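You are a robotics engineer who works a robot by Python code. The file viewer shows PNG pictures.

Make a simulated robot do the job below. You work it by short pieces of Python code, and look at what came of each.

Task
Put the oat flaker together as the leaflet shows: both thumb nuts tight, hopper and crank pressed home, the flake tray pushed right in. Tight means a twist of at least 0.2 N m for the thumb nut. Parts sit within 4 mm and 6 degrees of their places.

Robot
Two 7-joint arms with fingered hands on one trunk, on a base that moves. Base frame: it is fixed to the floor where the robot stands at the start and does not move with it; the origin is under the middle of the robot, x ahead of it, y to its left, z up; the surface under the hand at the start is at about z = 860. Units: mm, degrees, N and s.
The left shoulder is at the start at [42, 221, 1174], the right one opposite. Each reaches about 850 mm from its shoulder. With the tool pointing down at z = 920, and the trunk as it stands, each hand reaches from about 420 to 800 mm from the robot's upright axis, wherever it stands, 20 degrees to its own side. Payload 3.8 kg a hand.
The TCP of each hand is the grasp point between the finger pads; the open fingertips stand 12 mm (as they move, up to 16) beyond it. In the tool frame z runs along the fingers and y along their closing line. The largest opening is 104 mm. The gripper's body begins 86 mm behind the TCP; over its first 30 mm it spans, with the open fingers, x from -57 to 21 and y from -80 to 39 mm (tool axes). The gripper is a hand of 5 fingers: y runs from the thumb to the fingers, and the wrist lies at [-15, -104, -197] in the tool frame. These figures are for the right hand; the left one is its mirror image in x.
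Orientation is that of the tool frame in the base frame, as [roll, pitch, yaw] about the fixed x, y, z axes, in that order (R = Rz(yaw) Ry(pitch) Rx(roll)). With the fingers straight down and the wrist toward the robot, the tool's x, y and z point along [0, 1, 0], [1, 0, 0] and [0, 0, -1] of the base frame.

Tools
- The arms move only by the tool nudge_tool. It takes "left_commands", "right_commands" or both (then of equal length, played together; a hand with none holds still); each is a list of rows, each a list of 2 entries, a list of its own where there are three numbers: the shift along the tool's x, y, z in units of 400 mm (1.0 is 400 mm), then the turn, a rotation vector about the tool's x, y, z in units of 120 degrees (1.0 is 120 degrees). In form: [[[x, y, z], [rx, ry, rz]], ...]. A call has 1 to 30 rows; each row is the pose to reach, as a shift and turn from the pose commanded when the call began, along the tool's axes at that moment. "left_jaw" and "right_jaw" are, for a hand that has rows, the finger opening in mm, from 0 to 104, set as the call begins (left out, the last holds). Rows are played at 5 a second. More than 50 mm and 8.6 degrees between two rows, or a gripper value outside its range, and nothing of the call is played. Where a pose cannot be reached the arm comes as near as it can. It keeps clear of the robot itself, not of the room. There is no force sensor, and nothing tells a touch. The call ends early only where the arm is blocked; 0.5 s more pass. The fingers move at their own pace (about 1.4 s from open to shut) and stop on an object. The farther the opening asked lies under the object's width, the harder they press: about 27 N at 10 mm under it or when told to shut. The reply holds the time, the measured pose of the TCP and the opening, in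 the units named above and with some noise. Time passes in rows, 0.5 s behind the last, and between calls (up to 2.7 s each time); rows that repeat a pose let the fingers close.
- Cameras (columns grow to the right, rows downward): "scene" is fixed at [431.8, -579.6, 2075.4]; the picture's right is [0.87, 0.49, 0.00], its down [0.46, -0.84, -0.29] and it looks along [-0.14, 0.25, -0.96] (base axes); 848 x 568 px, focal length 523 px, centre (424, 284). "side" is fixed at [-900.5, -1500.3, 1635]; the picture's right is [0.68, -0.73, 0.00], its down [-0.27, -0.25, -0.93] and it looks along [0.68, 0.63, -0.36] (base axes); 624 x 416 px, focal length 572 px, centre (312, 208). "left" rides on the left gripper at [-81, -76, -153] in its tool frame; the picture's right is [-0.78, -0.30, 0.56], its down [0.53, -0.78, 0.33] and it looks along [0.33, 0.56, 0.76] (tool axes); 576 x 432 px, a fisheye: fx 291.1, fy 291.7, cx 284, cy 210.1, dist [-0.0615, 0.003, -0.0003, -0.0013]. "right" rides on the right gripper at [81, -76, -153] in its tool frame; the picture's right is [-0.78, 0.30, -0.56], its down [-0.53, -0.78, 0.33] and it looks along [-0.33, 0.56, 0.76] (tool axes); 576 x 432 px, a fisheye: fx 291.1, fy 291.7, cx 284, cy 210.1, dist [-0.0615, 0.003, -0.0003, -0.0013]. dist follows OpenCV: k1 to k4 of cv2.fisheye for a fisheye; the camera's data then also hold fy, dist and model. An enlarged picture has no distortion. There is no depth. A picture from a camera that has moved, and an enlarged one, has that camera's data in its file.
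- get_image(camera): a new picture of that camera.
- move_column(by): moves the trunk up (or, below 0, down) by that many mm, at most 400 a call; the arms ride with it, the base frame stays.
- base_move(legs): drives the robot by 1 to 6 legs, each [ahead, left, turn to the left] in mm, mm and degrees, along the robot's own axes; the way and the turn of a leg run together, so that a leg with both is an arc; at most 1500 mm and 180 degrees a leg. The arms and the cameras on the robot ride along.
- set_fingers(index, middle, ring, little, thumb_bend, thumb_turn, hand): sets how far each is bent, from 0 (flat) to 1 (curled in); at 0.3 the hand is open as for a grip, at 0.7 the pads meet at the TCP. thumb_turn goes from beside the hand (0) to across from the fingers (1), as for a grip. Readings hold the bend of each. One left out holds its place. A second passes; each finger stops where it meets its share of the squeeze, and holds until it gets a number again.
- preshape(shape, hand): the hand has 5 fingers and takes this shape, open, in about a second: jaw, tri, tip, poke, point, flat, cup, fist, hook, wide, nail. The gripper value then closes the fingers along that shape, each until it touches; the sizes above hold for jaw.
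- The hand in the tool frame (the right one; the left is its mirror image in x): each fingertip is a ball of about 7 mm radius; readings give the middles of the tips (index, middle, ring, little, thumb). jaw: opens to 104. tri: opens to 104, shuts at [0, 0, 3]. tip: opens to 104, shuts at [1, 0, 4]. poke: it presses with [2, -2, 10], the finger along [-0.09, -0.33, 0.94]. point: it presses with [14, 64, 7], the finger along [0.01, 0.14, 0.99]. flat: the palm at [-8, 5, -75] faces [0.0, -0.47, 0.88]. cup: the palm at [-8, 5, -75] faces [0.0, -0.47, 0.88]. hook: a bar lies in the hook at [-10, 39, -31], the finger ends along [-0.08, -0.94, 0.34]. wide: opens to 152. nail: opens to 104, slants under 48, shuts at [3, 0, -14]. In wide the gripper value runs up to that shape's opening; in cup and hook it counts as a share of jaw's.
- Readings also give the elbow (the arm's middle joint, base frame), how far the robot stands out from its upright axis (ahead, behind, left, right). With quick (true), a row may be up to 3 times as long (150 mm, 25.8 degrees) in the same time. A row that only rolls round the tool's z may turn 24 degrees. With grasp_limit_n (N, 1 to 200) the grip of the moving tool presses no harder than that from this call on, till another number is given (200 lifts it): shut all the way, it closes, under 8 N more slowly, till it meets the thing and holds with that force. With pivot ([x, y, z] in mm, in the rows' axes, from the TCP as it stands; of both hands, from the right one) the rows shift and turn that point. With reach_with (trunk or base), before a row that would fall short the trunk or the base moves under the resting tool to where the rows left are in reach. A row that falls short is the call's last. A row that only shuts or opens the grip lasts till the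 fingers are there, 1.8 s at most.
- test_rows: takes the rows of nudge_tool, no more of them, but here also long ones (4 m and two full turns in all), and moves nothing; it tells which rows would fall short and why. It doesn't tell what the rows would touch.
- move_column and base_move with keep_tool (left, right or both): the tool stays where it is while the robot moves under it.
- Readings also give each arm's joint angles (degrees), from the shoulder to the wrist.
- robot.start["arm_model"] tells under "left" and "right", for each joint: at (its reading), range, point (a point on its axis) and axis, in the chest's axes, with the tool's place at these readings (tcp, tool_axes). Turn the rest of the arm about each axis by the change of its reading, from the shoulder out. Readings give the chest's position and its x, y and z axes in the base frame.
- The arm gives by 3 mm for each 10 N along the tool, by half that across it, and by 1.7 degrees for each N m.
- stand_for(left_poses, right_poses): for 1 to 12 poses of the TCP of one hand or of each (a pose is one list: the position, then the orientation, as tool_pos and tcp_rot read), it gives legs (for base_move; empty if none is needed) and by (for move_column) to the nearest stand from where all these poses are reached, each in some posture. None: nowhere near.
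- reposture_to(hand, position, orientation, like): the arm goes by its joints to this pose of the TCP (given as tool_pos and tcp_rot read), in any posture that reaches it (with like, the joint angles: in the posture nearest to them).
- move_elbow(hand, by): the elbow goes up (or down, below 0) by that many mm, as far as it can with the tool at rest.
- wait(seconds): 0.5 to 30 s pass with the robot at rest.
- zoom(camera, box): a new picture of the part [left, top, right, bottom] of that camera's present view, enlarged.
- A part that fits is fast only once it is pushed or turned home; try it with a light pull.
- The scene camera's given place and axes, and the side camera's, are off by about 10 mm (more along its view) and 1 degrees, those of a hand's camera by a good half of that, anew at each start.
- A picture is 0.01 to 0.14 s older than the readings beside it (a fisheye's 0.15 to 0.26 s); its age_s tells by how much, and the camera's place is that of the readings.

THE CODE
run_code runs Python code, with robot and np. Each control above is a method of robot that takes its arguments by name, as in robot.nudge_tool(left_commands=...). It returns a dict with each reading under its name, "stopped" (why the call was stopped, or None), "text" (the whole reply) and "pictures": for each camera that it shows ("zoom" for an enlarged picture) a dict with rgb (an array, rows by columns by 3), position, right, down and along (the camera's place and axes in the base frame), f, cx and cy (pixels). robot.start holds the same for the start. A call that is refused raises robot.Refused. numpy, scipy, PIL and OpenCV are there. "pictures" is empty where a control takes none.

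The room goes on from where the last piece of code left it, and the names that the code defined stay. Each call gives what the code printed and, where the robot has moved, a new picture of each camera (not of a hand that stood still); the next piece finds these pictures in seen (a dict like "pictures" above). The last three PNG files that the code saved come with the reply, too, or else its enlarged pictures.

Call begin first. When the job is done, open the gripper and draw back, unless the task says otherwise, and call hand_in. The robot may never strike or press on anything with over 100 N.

Request:
begin()

```text
The code runs in /workdir/runs/start0.
time_s: 0.0
left_tool_pos: [427.4, -55.6, 1201.2]
left_tcp_rot: [-179.9, 0.0, 90.0]
left_opening: 103.8
left_shape: jaw
left_bend: [0.3, 0.3, 0.3, 0.3, 0.3, 0.97]
left_fingertips: [[-6.1, 57.4, 3.0], [11.7, 59.5, 3.9], [28.2, 60.0, -0.7], [43.1, 57.6, -19.3], [0.6, -58.7, 1.8]]
left_joint angles: [107.0, 10.4, -61.7, 100.1, 65.9, -115.2, 77.6]
left_elbow: [327.4, 249.3, 1241.0]
right_tool_pos: [350.4, -482.9, 1265.1]
right_tcp_rot: [180.0, 0.1, 90.0]
right_opening: 103.7
right_shape: jaw
right_bend: [0.3, 0.3, 0.3, 0.3, 0.3, 0.97]
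right_fingertips: [[6.0, 58.0, 2.9], [-10.4, 58.7, 3.7], [-27.9, 59.2, -0.1], [-42.2, 57.1, -18.5], [0.2, -58.7, 2.1]]
right_joint angles: [30.9, 87.9, 31.7, 99.1, 91.0, -109.2, 8.5]
right_elbow: [62.4, -511.1, 1189.9]
trunk travel left (down, up): [-250.0, 206.0]
robot x, y, heading: [-0.2, -2.0, -0.1]
stands out: [503.0, 316.0, 312.0, 568.0]
chest position: [1.3, 0.6, 1177.4]
chest axes: [[0.9936, 0.0, -0.113], [0.0, 1.0, 0.0001], [0.113, -0.0001, 0.9936]]
at 0 s; pictures: scene, right, left, side
```

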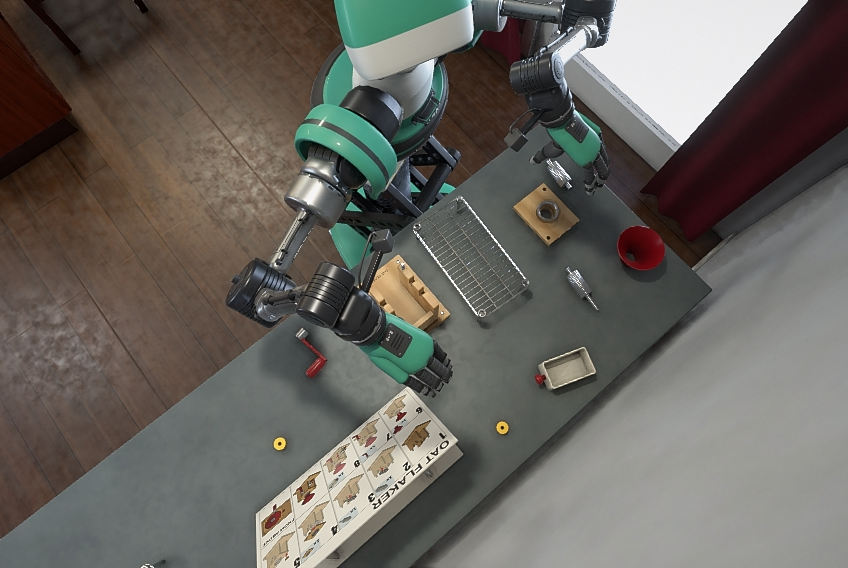

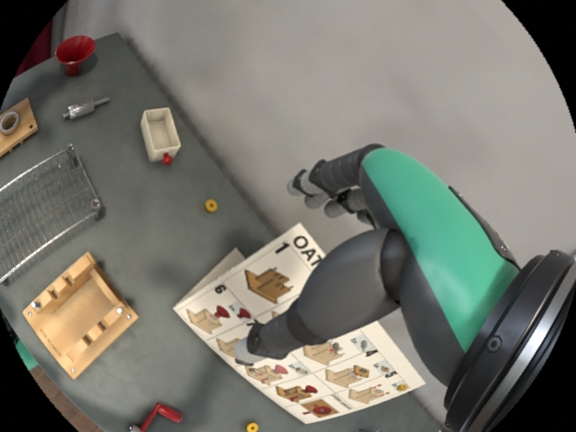

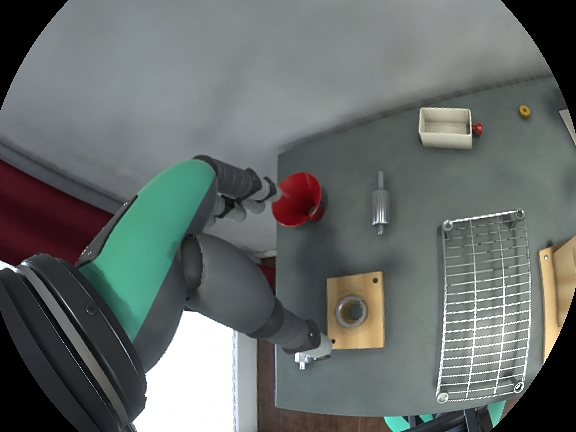

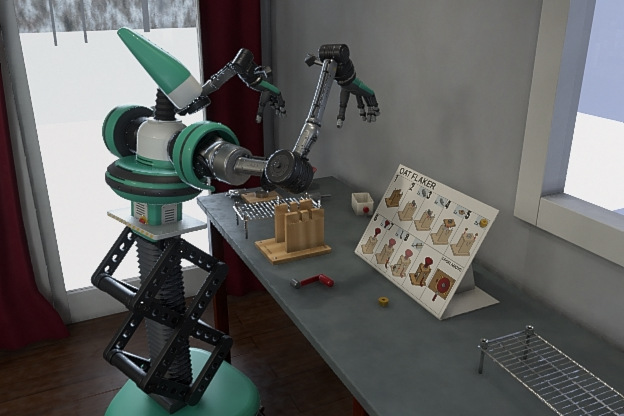

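```python
from PIL import Image
import cv2, json
def save(r,name,key='zoom'):
    Image.fromarray(r['pictures'][key]['rgb']).save(name)
r=robot.zoom(camera='side',box=[350,155,505,325]); save(r,'a.png')
print(r['pictures']['zoom']['rgb'].shape, {k:v for k,v in r['pictures']['zoom'].items() if k!='rgb'})
r=robot.zoom(camera='scene',box=[250,380,470,568]); 
Image.fromarray(r['pictures']['zoom']['rgb']).rotate(140,expand=True).save('b.png')
print(robot.start.keys())
print(robot.start['arm_model'])
```

```text
(416, 624, 3) {'position': array([ -900.5, -1500.3,  1635. ]), 'right': array([ 0.6792, -0.734 ,  0.    ]), 'down': array([-0.2669, -0.2469, -0.9316]), 'along': array([ 0.6837,  0.6327, -0.3636]), 'f': 1398.4, 'cx': 29.4, 'cy': 129.7, 'age_s': 0.079}
dict_keys(['stopped', 'text', 'time_s', 'left_tool_pos', 'left_tcp_rot', 'left_opening', 'left_shape', 'left_bend', 'left_fingertips', 'left_joint angles', 'left_elbow', 'right_tool_pos', 'right_tcp_rot', 'right_opening', 'right_shape', 'right_bend', 'right_fingertips', 'right_joint angles', 'right_elbow', 'trunk travel left (down, up)', 'robot x, y, heading', 'stands out', 'chest position', 'chest axes', 'pictures', 'arm_model'])
{'left': {'at': [107.01, 10.44, -61.69, 100.09, 65.9, -115.17, 77.59], 'range': [[-66.0, 170.0], [-23.0, 147.0], [-147.0, 147.0], [2.0, 144.0], [-164.0, 164.0], [-115.0, 115.0], [-172.0, 172.0]], 'point': [[39.7, 152.2, 0.2], [39.7, 221.3, 0.2], [122.1, 237.1, 25.4], [314.8, 248.6, 99.1], [326.3, 156.6, 156.4], [292.6, -40.6, 255.0], [330.4, -40.6, 215.1]], 'axis': [[0.0, -1.0, 0.0001], [-0.2927, 0.0001, 0.9562], [-0.9404, -0.1812, -0.2879], [0.3398, -0.4665, -0.8166], [0.1513, 0.8841, -0.4421], [-0.7086, -0.2148, -0.6721], [-0.6881, -0.0004, 0.7256]], 'slides': [False, False, False, False, False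, False, False], 'tcp': [418.6, -55.5, 70.8], 'tool_axes': [[-0.0002, 1.0, 0.0004], [0.9936, 0.0002, 0.1129], [0.1129, 0.0004, -0.9936]]}, 'right': {'at': [30.91, 87.95, 31.69, 99.07, 91.03, -109.2, 8.46], 'range': [[-66.0, 170.0], [-23.0, 147.0], [-147.0, 147.0], [2.0, 144.0], [-164.0, 164.0], [-115.0, 115.0], [-172.0, 172.0]], 'point': [[39.7, -151.9, 0.3], [39.7, -220.9, 0.3], [41.3, -308.5, -2.4], [58.7, -513.3, 17.6], [108.8, -528.0, 113.3], [209.5, -497.0, 309.9], [247.3, -497.0, 270.0]], 'axis': [[0.0, -1.0, 0.0001], [-0.8578, -0.0001, -0.5139], [0.0184, -0.9994, -0.0306], [-0.8877, -0.0304, 0.4595], [0.4515, 0.1391, 0.8814], [0.1067, -0.9891, 0.1014], [0.6881, -0.0002, -0.7256]], 'slides': [False, False, False, False, False, False, False], 'tcp': [335.5, -482.0, 125.7], 'tool_axes': [[0.0001, 1.0, -0.0001], [0.9936, -0.0001, 0.1129], [0.1129, -0.0002, -0.9936]]}}
at 0 s; pictures: a.png, b.png
```

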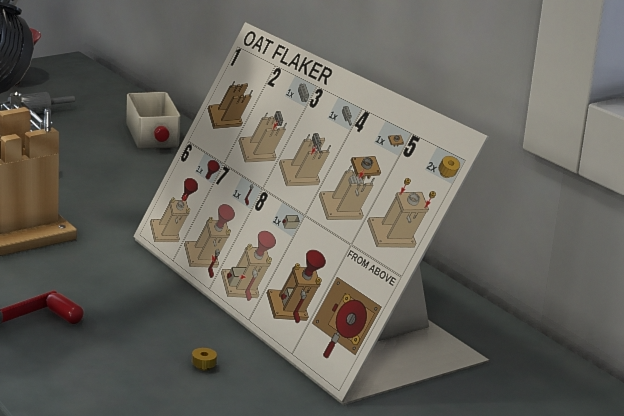

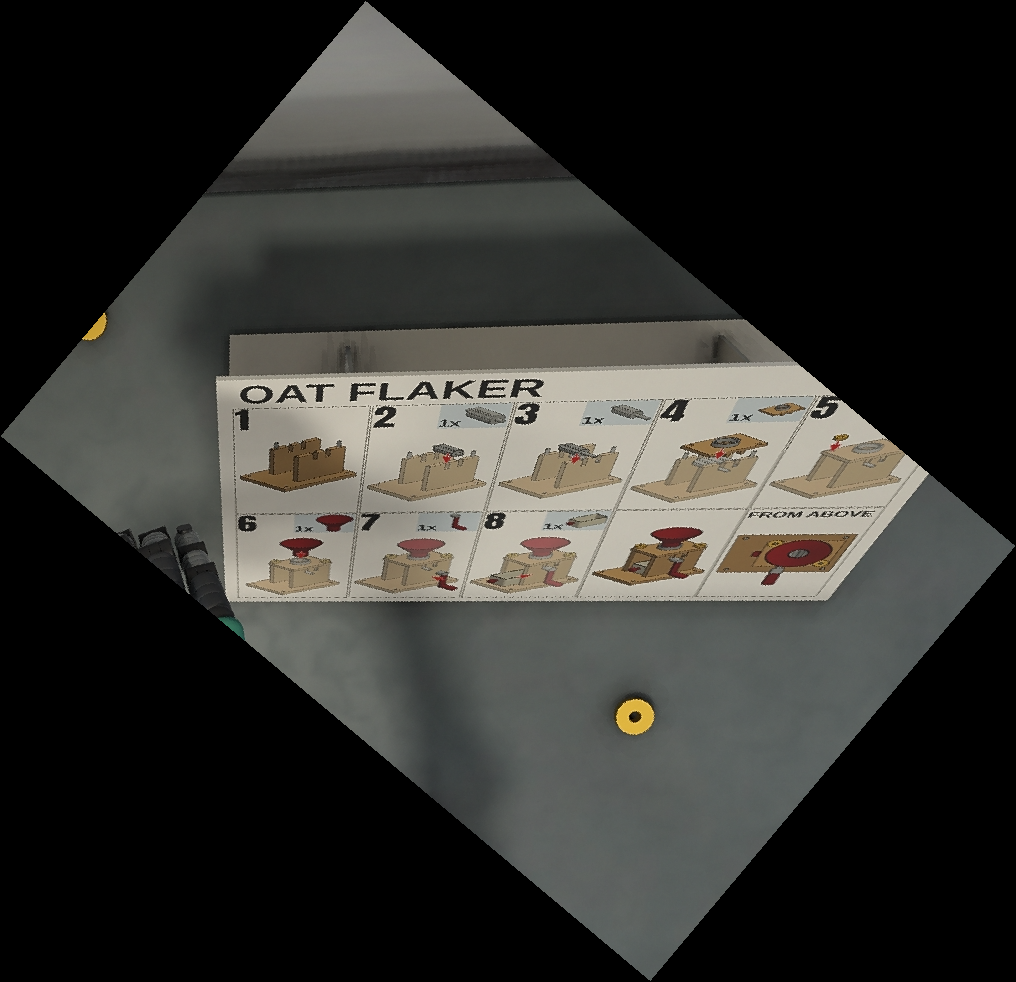

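```python
from scipy.spatial.transform import Rotation as Rot
def ray(p,u,v):
    x=(u-p['cx'])/p['f']; y=(v-p['cy'])/p.get('fy',p['f'])
    if p.get('dist') is not None and 'fish' in str(p.get('model','')):
        q=cv2.fisheye.undistortPoints(np.array([[[x,y]]],float),np.eye(3),np.array(p['dist'],float))[0,0]
        x,y=q
    d=np.array(p['right'])*x+np.array(p['down'])*y+np.array(p['along'])
    return np.array(p['position'],float),d/np.linalg.norm(d)
def proj(p,P):
    P=np.asarray(P,float); d=P-np.array(p['position'])
    x=d@np.array(p['right']); y=d@np.array(p['down']); z=d@np.array(p['along'])
    if p.get('dist') is not None and 'fish' in str(p.get('model','')):
        r=np.hypot(x,y)+1e-9; th=np.arctan2(r,z); k=p['dist']
        td=th*(1+k[0]*th**2+k[1]*th**4+k[2]*th**6+k[3]*th**8)
        a=x/r*td; b=y/r*td
    else: a=x/z; b=y/z
    return np.stack([a*p['f']+p['cx'],b*p.get('fy',p['f'])+p['cy']],-1)
def onz(p,u,v,z):
    o,d=ray(p,u,v); return o+d*(z-o[2])/d[2]
def tri(obs):
    A=np.zeros((3,3)); b=np.zeros(3); rs=[ray(*o) for o in obs]
    for o,d in rs:
        M=np.eye(3)-np.outer(d,d); A+=M; b+=M@o
    P=np.linalg.solve(A,b)
    return P,[round(float(np.linalg.norm(np.cross(P-o,d))),1) for o,d in rs]
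S0=robot.start['pictures']
for k in S0: print(k,{a:b for a,b in S0[k].items() if a!='rgb'})
def zoom(cam,box):
    return robot.zoom(camera=cam,box=[int(b) for b in box])['pictures']['zoom']
sc=S0['scene']; sd=S0['side']
TL=tri([(sc,458,441),(sd,401,164)]); BL=tri([(sc,408,388),(sd,355,253)]); BR=tri([(sc,256,514),(sd,440,320)])
print(TL,BL,BR)
TL,BL,BR=TL[0],BL[0],BR[0]
def mosaic(cam,boxes,O,U,V,W,H):
    g=np.stack(np.meshgrid(np.arange(W)/W,np.arange(H)/H),-1)
    P=O+g[...,:1]*U+g[...,1:]*V
    out=np.zeros((H,W,3),np.uint8)
    for b in boxes:
        z=zoom(cam,b); uv=proj(z,P).astype(np.float32)
        h,w=z['rgb'].shape[:2]
        m=(uv[...,0]>1)&(uv[...,0]<w-2)&(uv[...,1]>1)&(uv[...,1]<h-2)
        im=cv2.remap(z['rgb'],uv[...,0],uv[...,1],cv2.INTER_CUBIC)
        out[m]=im[m]
    return out
boxes=[[x,y,x+104,y+69] for x in (352,398) for y in (160,215,255)]
m=mosaic('side',boxes,TL,BR-BL,BL-TL,1900,1000)
Image.fromarray(m).save('a.png')
boxes=[[x,y,x+141,y+94] for x in (250,335) for y in (385,474)]
m=mosaic('scene',boxes,TL,BR-BL,BL-TL,1900,1000)
Image.fromarray(m).save('b.png')
```

```text
scene {'position': array([ 431.8, -579.6, 2075.4]), 'right': array([0.8743, 0.4854, 0.    ]), 'down': array([ 0.4648, -0.8372, -0.288 ]), 'along': array([-0.1398,  0.2518, -0.9576]), 'f': 523.4, 'cx': 424.0, 'cy': 284.0, 'age_s': 0.102}
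right {'position': array([ 274. , -399.5, 1417.7]), 'right': array([ 0.2956, -0.7764,  0.5566]), 'down': array([-0.7773, -0.5342, -0.3324]), 'along': array([ 0.5555, -0.3344, -0.7614]), 'f': 291.1, 'cx': 284.0, 'cy': 210.1, 'fy': 291.7, 'dist': array([-0.0615,  0.003 , -0.0003, -0.0013]), 'model': 'fisheye', 'age_s': 0.239}
left {'position': array([ 349.5, -135.6, 1351.7]), 'right': array([-0.2961, -0.7759, -0.5572]), 'down': array([-0.7754,  0.5358, -0.3342]), 'along': array([ 0.5577,  0.3331, -0.7602]), 'f': 291.1, 'cx': 284.0, 'cy': 210.1, 'fy': 291.7, 'dist': array([-0.0615,  0.003 , -0.0003, -0.0013]), 'model': 'fisheye', 'age_s': 0.19}
side {'position': array([ -900.5, -1500.3,  1635. ]), 'right': array([ 0.6792, -0.734 ,  0.    ]), 'down': array([-0.2669, -0.2469, -0.9316]), 'along': array([ 0.6837,  0.6327, -0.3636]), 'f': 571.5, 'cx': 312.0, 'cy': 208.0, 'age_s': 0.079}
(array([ 490.23040705, -561.59556519, 1131.15302724]), [13.4, 13.4]) (array([ 350.82644765, -505.90283626,  865.74740502]), [12.8, 12.8]) (array([ 197.2327005 , -895.9977682 ,  863.07273679]), [14.2, 14.2])
at 0 s; pictures: a.png, b.png
```

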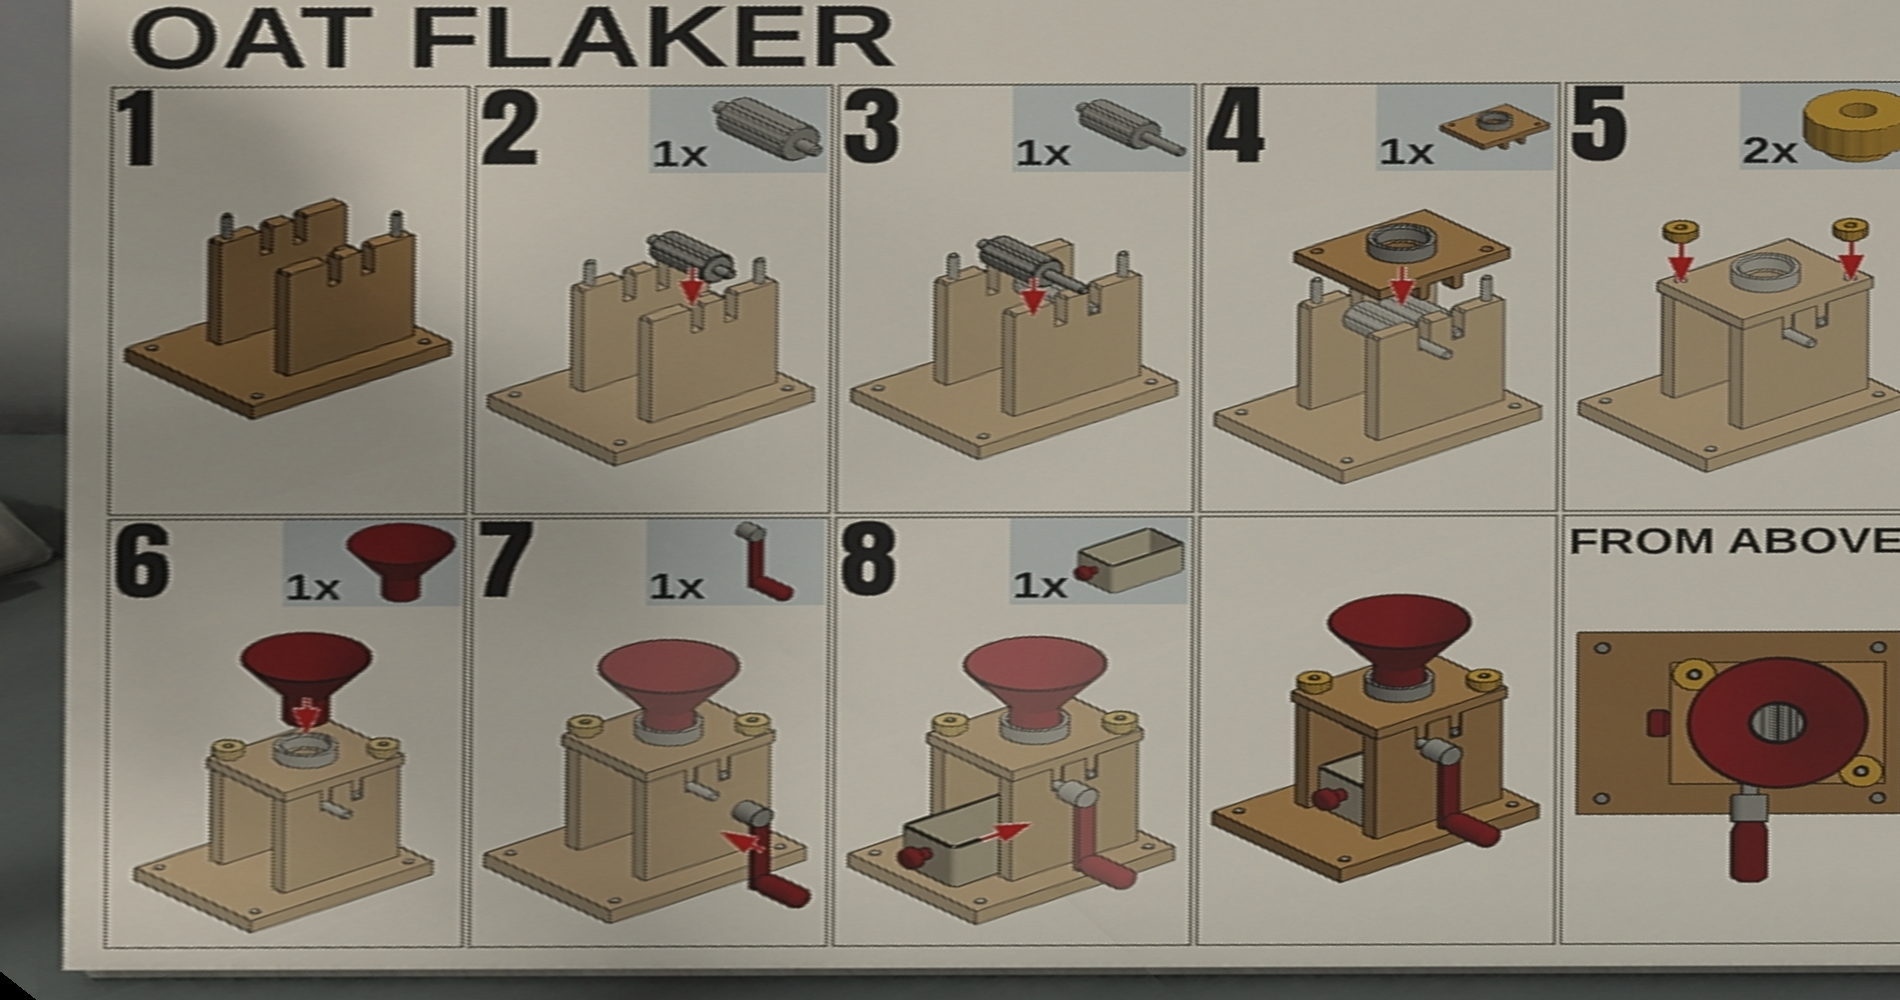

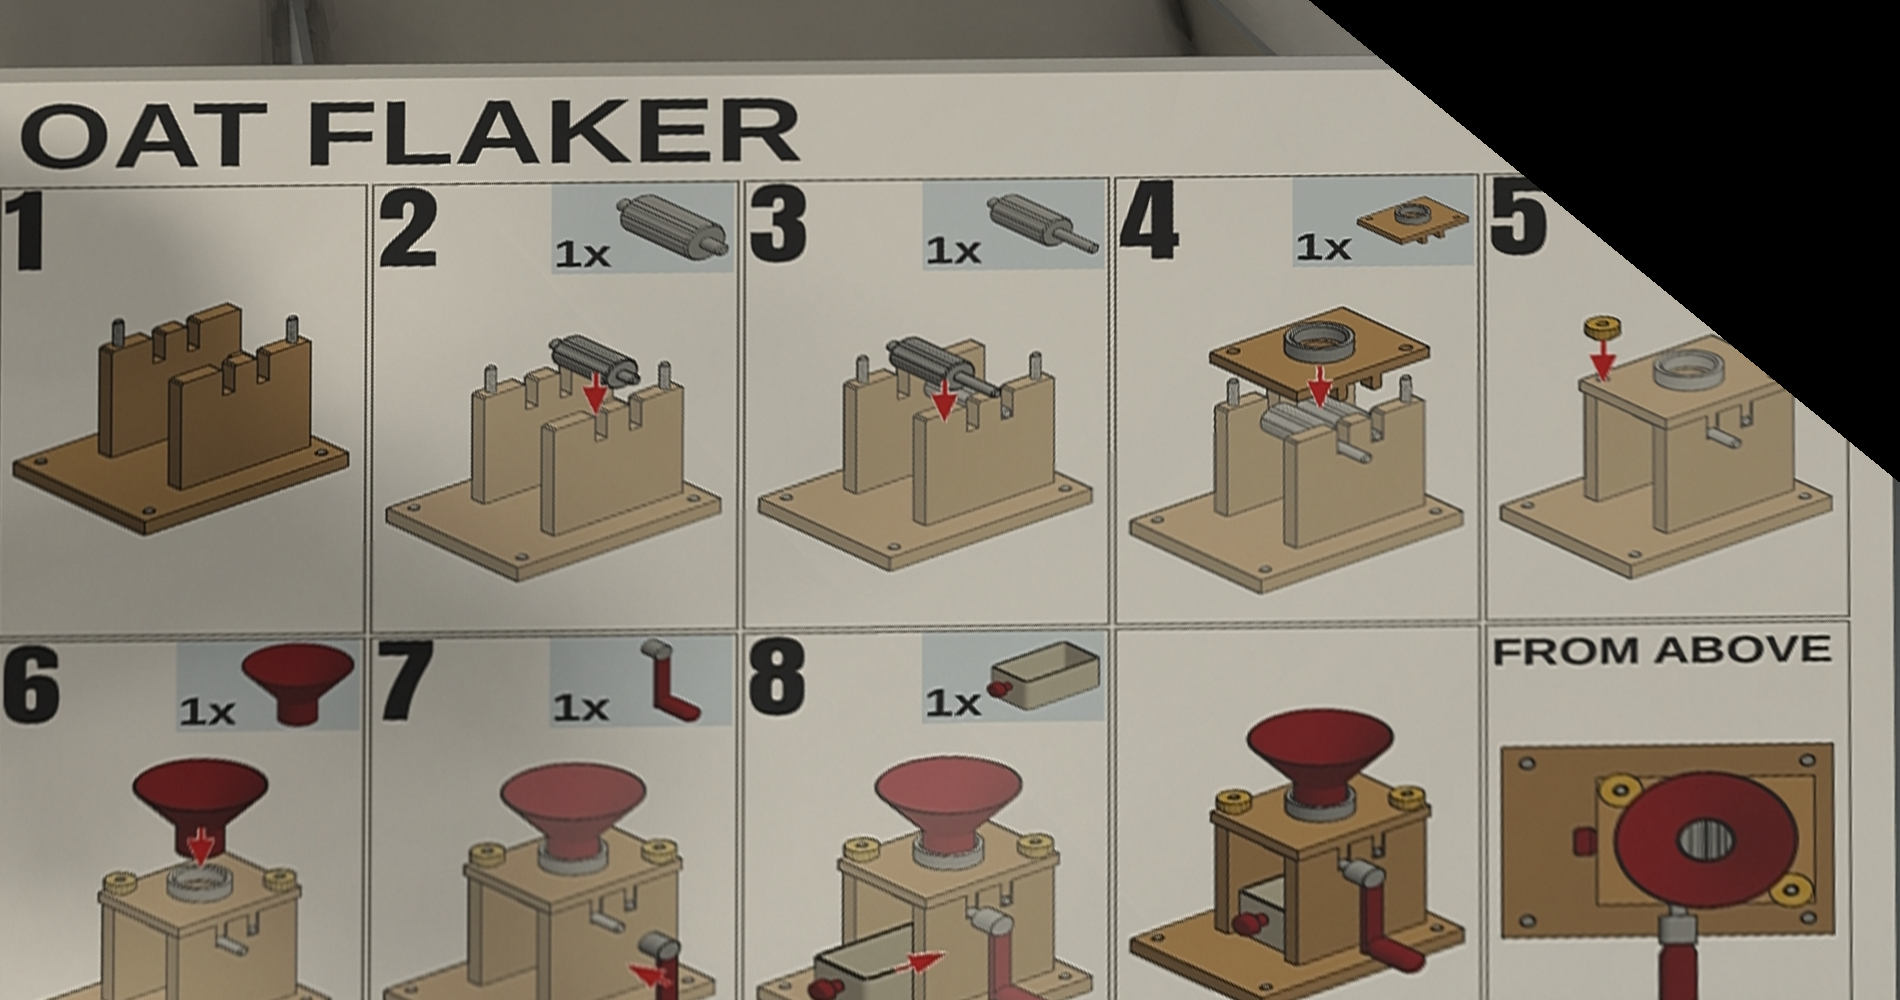

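```python
def grid(ims,name,cols=2,size=None):
    ims=[i['rgb'] if isinstance(i,dict) else i for i in ims]
    h=max(i.shape[0] for i in ims); w=max(i.shape[1] for i in ims)
    rows=(len(ims)+cols-1)//cols
    out=np.zeros((rows*h,cols*w,3),np.uint8)
    for k,i in enumerate(ims):
        out[(k//cols)*h:(k//cols)*h+i.shape[0],(k%cols)*w:(k%cols)*w+i.shape[1]]=i
    Image.fromarray(out).save(name)
Z=[zoom('right',[10,245,170,385]),zoom('side',[240,190,344,270]),zoom('scene',[340,245,481,340]),zoom('right',[110,380,206,432])]
grid(Z,'a.png')
Z2=[zoom('scene',[490,150,631,245]),zoom('scene',[550,220,691,315]),zoom('scene',[480,340,621,440]),zoom('scene',[250,320,391,415])]
grid(Z2,'b.png')
Z3=[zoom('left',[280,260,410,380]),zoom('left',[270,160,400,250]),zoom('left',[410,90,540,160]),zoom('side',[220,170,324,235])]
grid(Z3,'c.png')
```

```text
at 0 s; pictures: a.png, b.png, c.png
```

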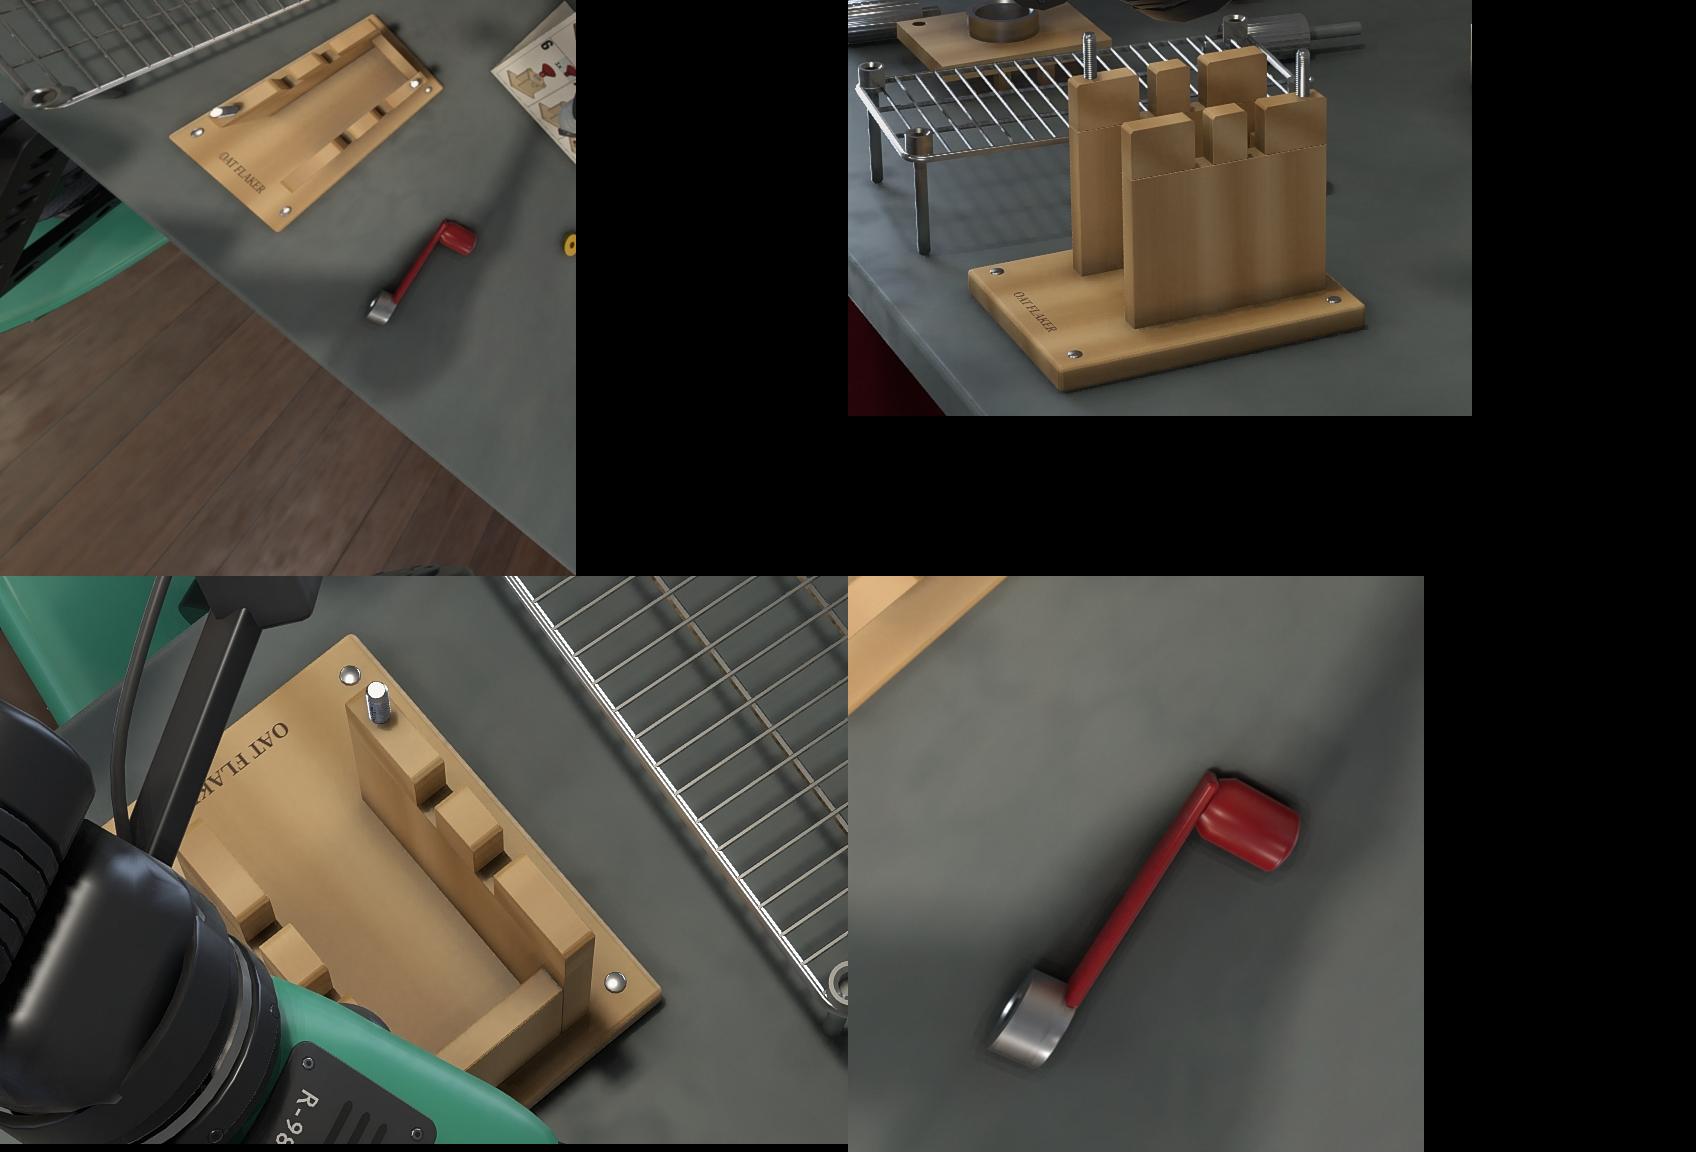

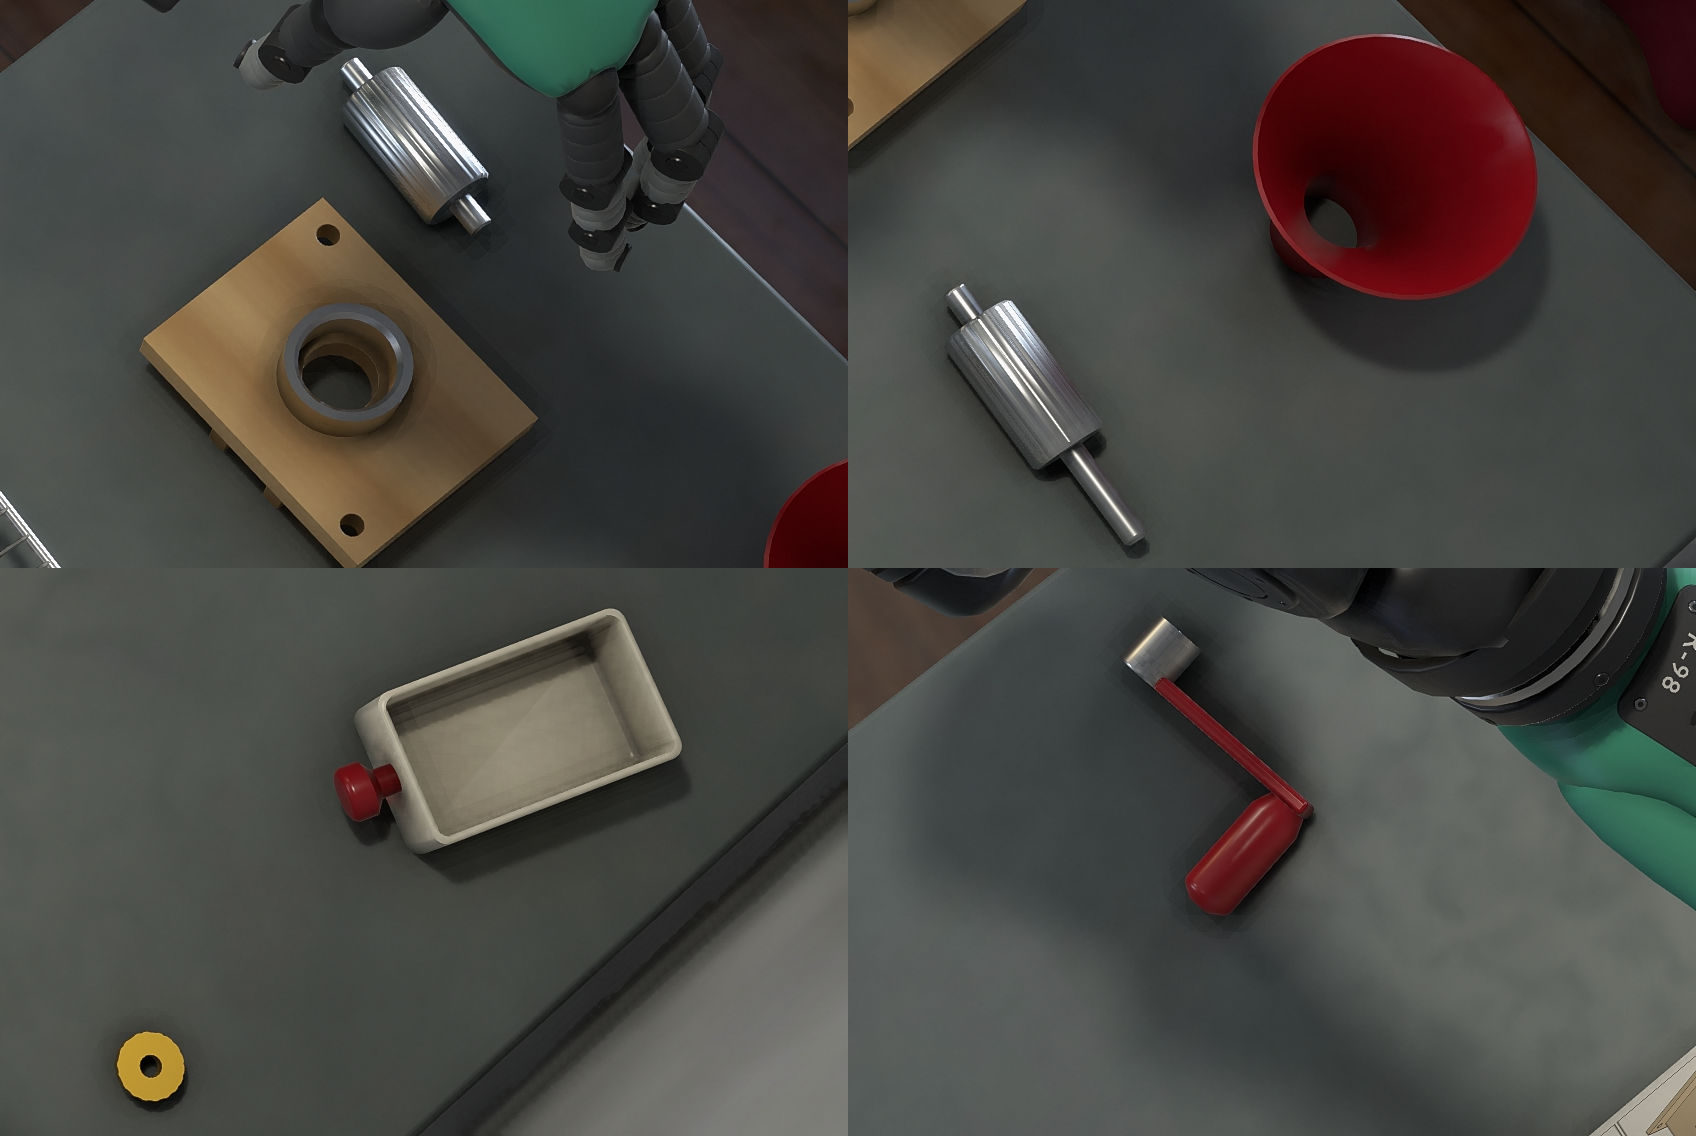

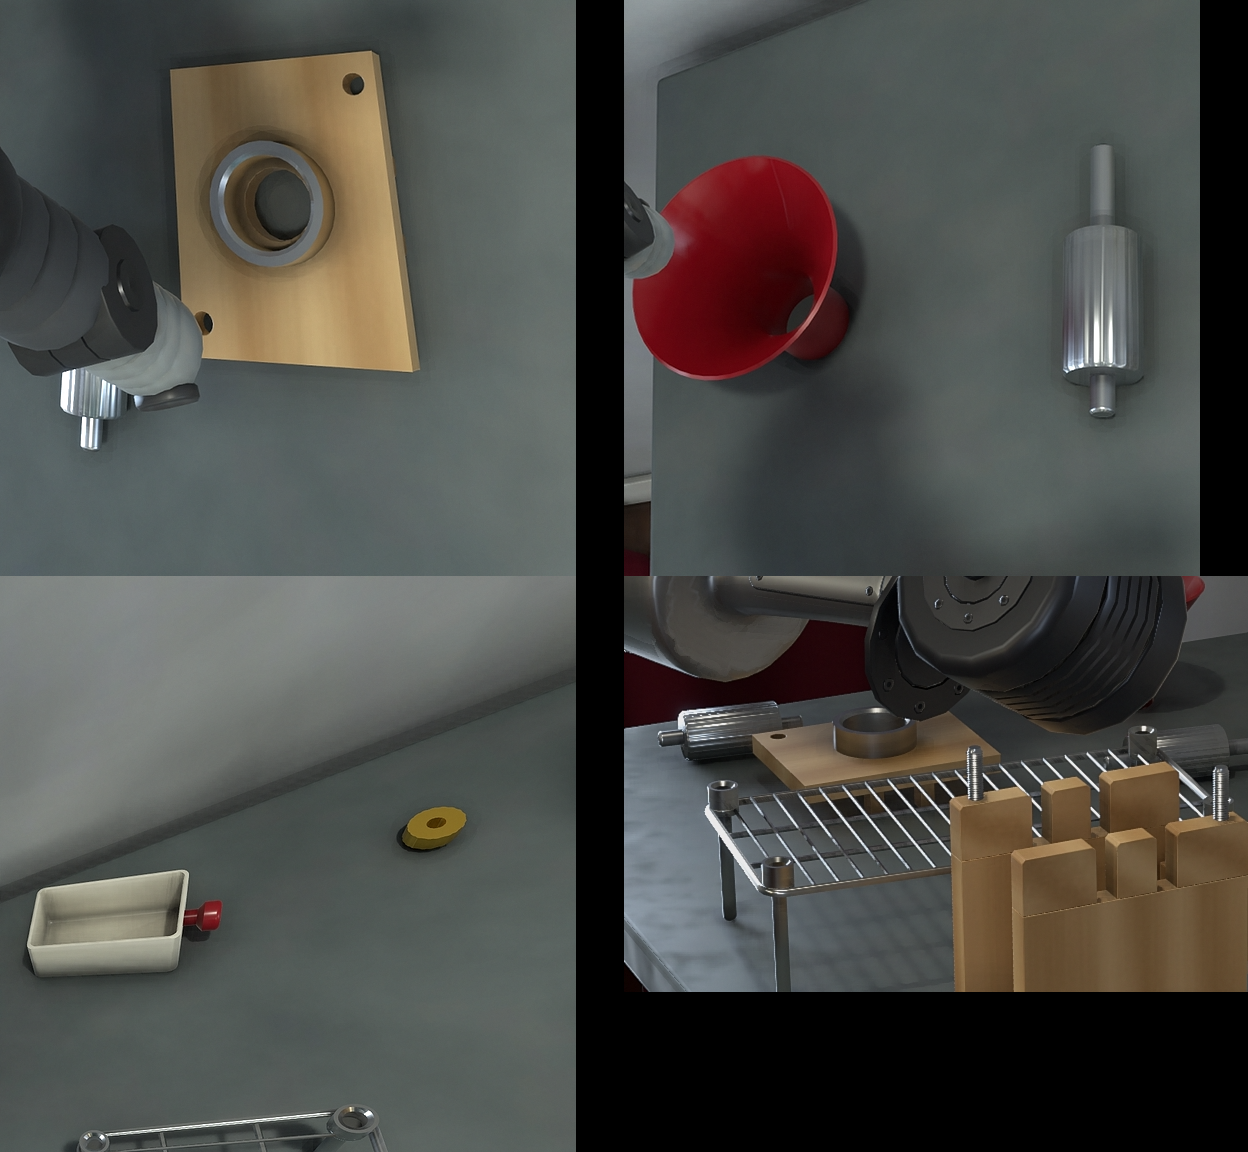

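```python
def ortho(p,z,x0,x1,y0,y1,s=1.0,step=50,gridl=True):
    # picture up = +x, picture left = +y
    xs=np.arange(x1,x0,-1/s); ys=np.arange(y1,y0,-1/s)
    Y,X=np.meshgrid(ys,xs); P=np.stack([X,Y,np.full_like(X,z)],-1)
    uv=proj(p,P).astype(np.float32)
    im=cv2.remap(p['rgb'],uv[...,0],uv[...,1],cv2.INTER_CUBIC).copy()
    if gridl:
        ov=im.copy()
        for x in np.arange(np.ceil(x0/step)*step,x1,step):
            r=int(round((x1-x)*s)); cv2.line(ov,(0,r),(im.shape[1],r),(0,255,255),1)
        for y in np.arange(np.ceil(y0/step)*step,y1,step):
            c=int(round((y1-y)*s)); cv2.line(ov,(c,0),(c,im.shape[0]),(0,255,255),1)
        im=cv2.addWeighted(im,0.7,ov,0.3,0)
        for x in np.arange(np.ceil(x0/step)*step,x1,step):
            cv2.putText(im,str(int(x)),(2,int((x1-x)*s)-2),0,0.4,(255,255,0),1)
        for y in np.arange(np.ceil(y0/step)*step,y1,step):
            cv2.putText(im,str(int(y)),(int((y1-y)*s)+2,12),0,0.4,(255,255,0),1)
    return im
Image.fromarray(ortho(sc,860,-200,900,-1100,400,1.0,100)).save('a.png')
grid([ortho(S0['left'],860,100,900,-500,300,1.0,100),ortho(S0['right'],860,100,900,-800,0,1.0,100)],'b.png')
```

```text
at 0 s; pictures: a.png, b.png
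```

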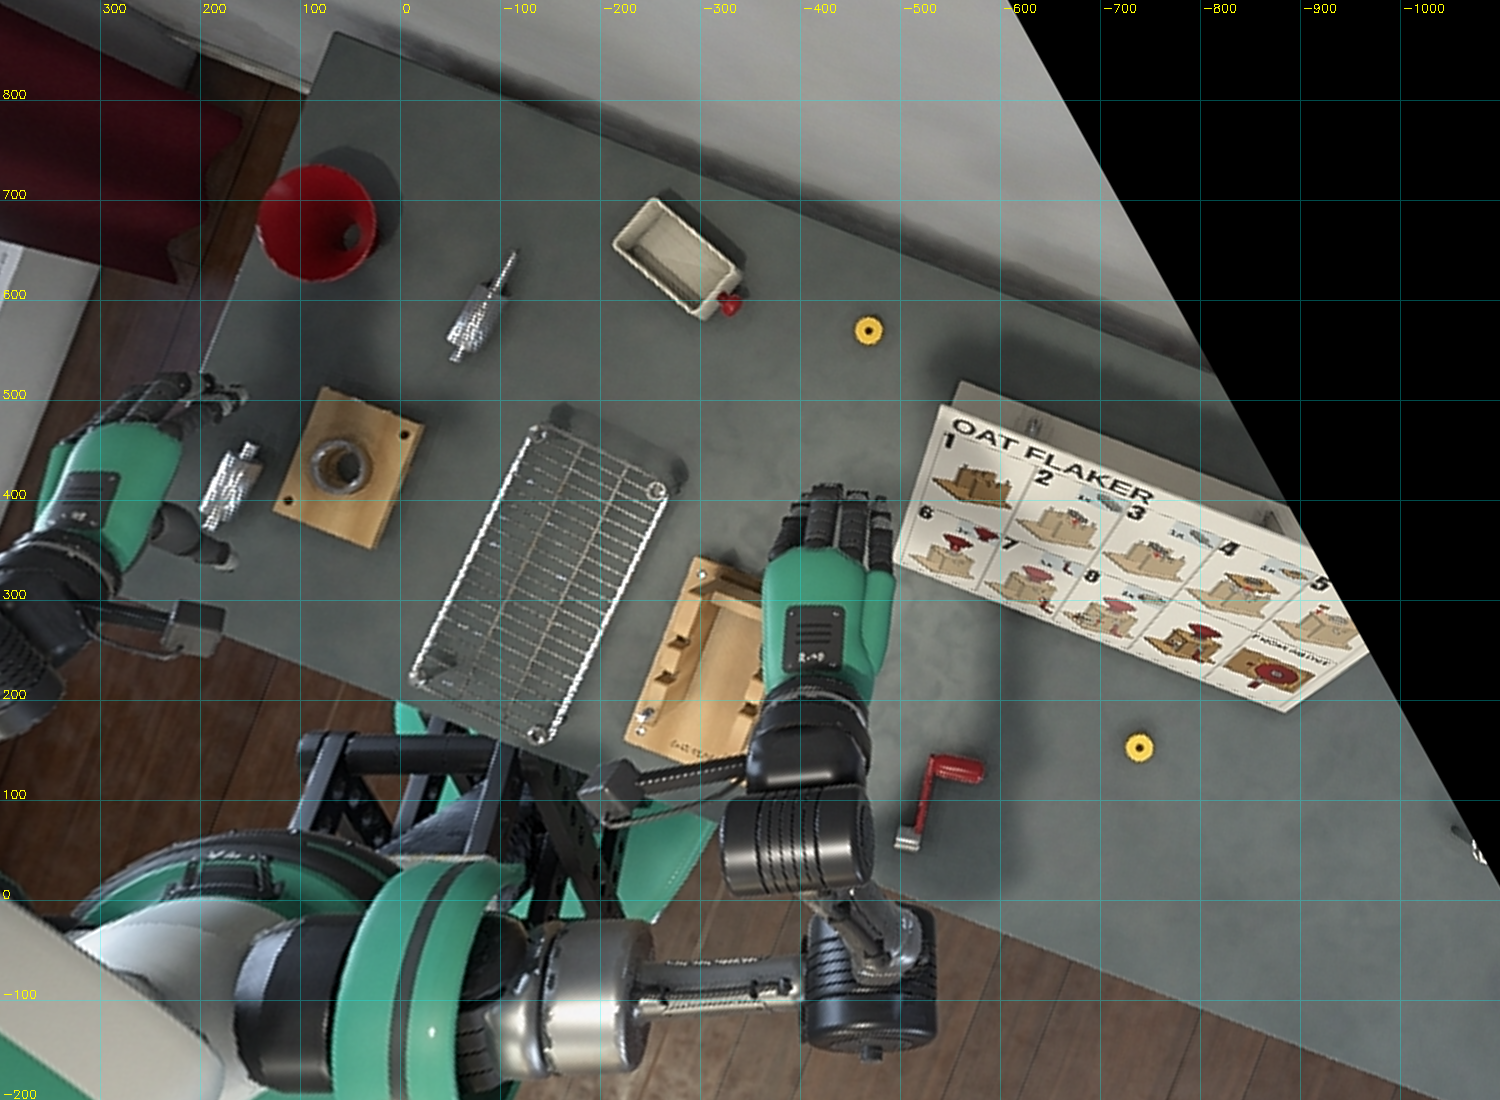

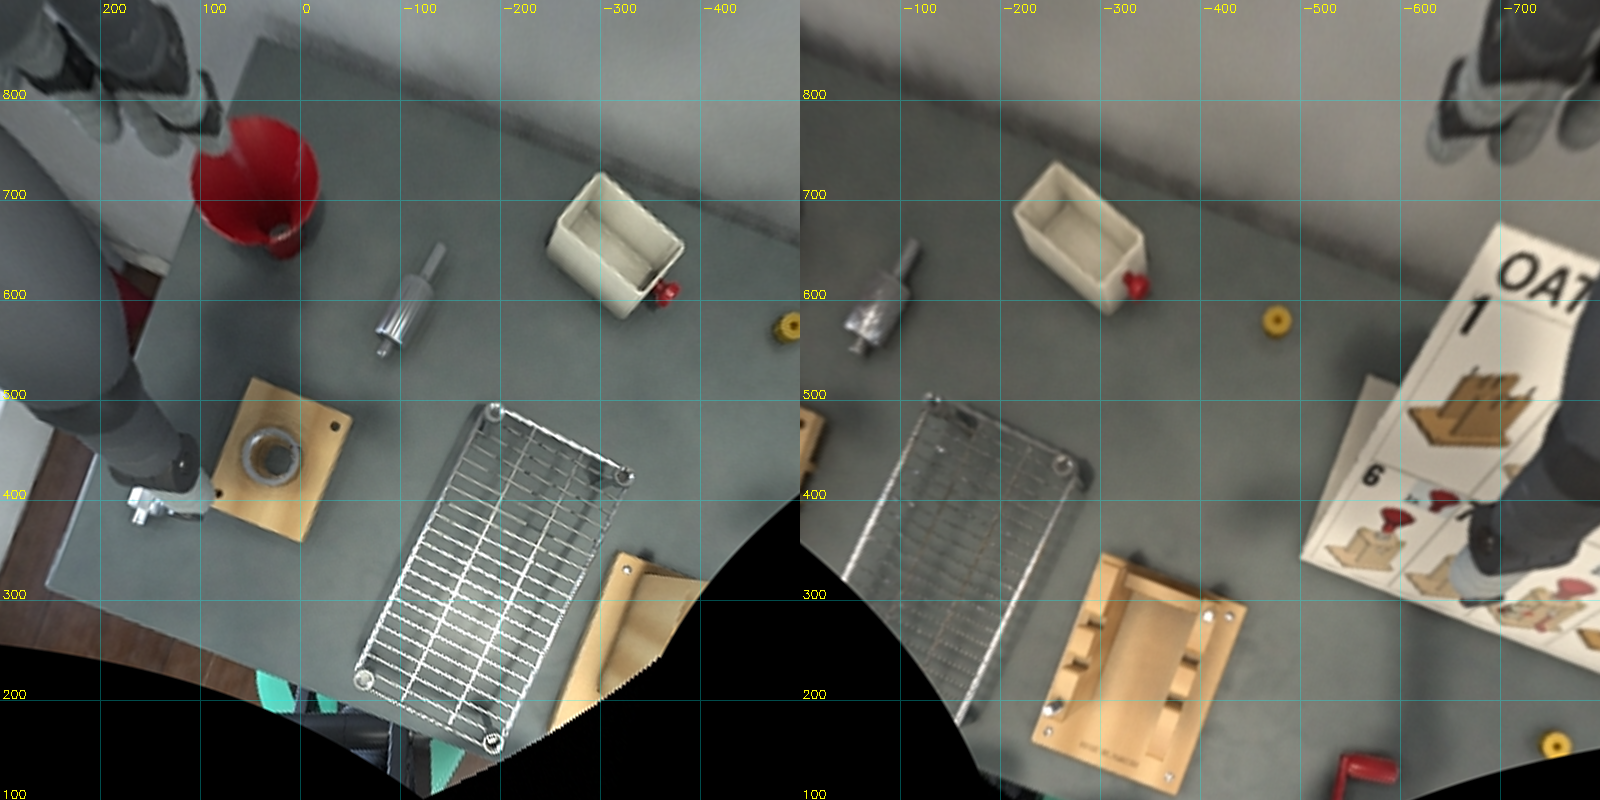

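```python
AM=robot.start['arm_model']
ST={'r':robot.start}
def rpy2R(e): return Rot.from_euler('xyz',e,degrees=True).as_matrix()
def R2rpy(R): return Rot.from_matrix(R).as_euler('xyz',degrees=True)
def Rz(a): return Rot.from_euler('z',a,degrees=True).as_matrix()
def Rx(a): return Rot.from_euler('x',a,degrees=True).as_matrix()
def Ry(a): return Rot.from_euler('y',a,degrees=True).as_matrix()
def meas(h,r=None):
    r=r or ST['r']; return np.array(r[h+'_tool_pos'],float),rpy2R(r[h+'_tcp_rot'])
def rodr(ax,a):
    K=np.array([[0,-ax[2],ax[1]],[ax[2],0,-ax[0]],[-ax[1],ax[0],0]]); return np.eye(3)+np.sin(a)*K+(1-np.cos(a))*K@K
MD={h:dict(at=np.array(AM[h]['at']),rng=np.array(AM[h]['range']),pt=np.array(AM[h]['point']),ax=np.array([np.array(a)/np.linalg.norm(a) for a in AM[h]['axis']]),tcp=np.array(AM[h]['tcp']),T=np.array(AM[h]['tool_axes']).T) for h in AM}
def fk(h,q):
    m=MD[h]; R=np.eye(3); t=np.zeros(3); pts=[]; axs=[]
    for i in range(7):
        pts.append(R@m['pt'][i]+t); axs.append(R@m['ax'][i])
        Ri=rodr(m['ax'][i],np.radians(q[i]-m['at'][i])); ti=m['pt'][i]-Ri@m['pt'][i]
        t=R@ti+t; R=R@Ri
    return R@m['tcp']+t,R@m['T'],np.array(pts),np.array(axs)
def chest(r=None):
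    r=r or ST['r']; return np.array(r['chest position'],float),np.array(r['chest axes'],float).T
cp,cR=chest()
for h in ('left','right'):
    p,R,pts,_=fk(h,robot.start[h+'_joint angles']); print(cp+cR@p,R2rpy(cR@R),cp+cR@pts[3])
print('floor pts',[onz(sc,*uv,0).round() for uv in [(570,62),(660,172),(645,195),(690,240),(70,112),(0,175)]])
rs=[robot.get_image(camera='right') for i in range(4)]
for r in rs: print({k:v for k,v in r.items() if k in('time_s','right_tool_pos','right_tcp_rot','robot x, y, heading')}, r['pictures']['right']['position'],r['pictures']['right']['along'])
print(rs[0]['text'])
print(Z[0].keys())
import time
```

```text
[ 424.98826016  -55.07344982 1200.25720213] [-1.79980742e+02 -6.60205290e-02  8.99893827e+01] [ 325.31523044  248.9838154  1240.2676496 ]
[ 348.9685149  -481.33590529 1264.12828726] [-1.79999387e+02 -2.52089976e-02  8.99746561e+01] [  61.71697841 -512.70621768 1187.96984281]
floor pts [array([ 201., 1264.,    0.]), array([791., 926.,   0.]), array([775., 789.,   0.]), array([1022.,  685.,    0.]), array([-1694.,  -102.,     0.]), array([-1753.,  -503.,     0.])]
{} [ 274.  -399.5 1417.7] [ 0.5555 -0.3344 -0.7614]
{} [ 274.  -399.5 1417.7] [ 0.5555 -0.3344 -0.7614]
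{} [ 274.  -399.5 1417.7] [ 0.5555 -0.3344 -0.7614]
{} [ 274.  -399.5 1417.7] [ 0.5555 -0.3344 -0.7614]
taken
dict_keys(['position', 'right', 'down', 'along', 'f', 'cx', 'cy', 'age_s', 'rgb'])
at 0 s; pictures: none, as the robot has not moved
```

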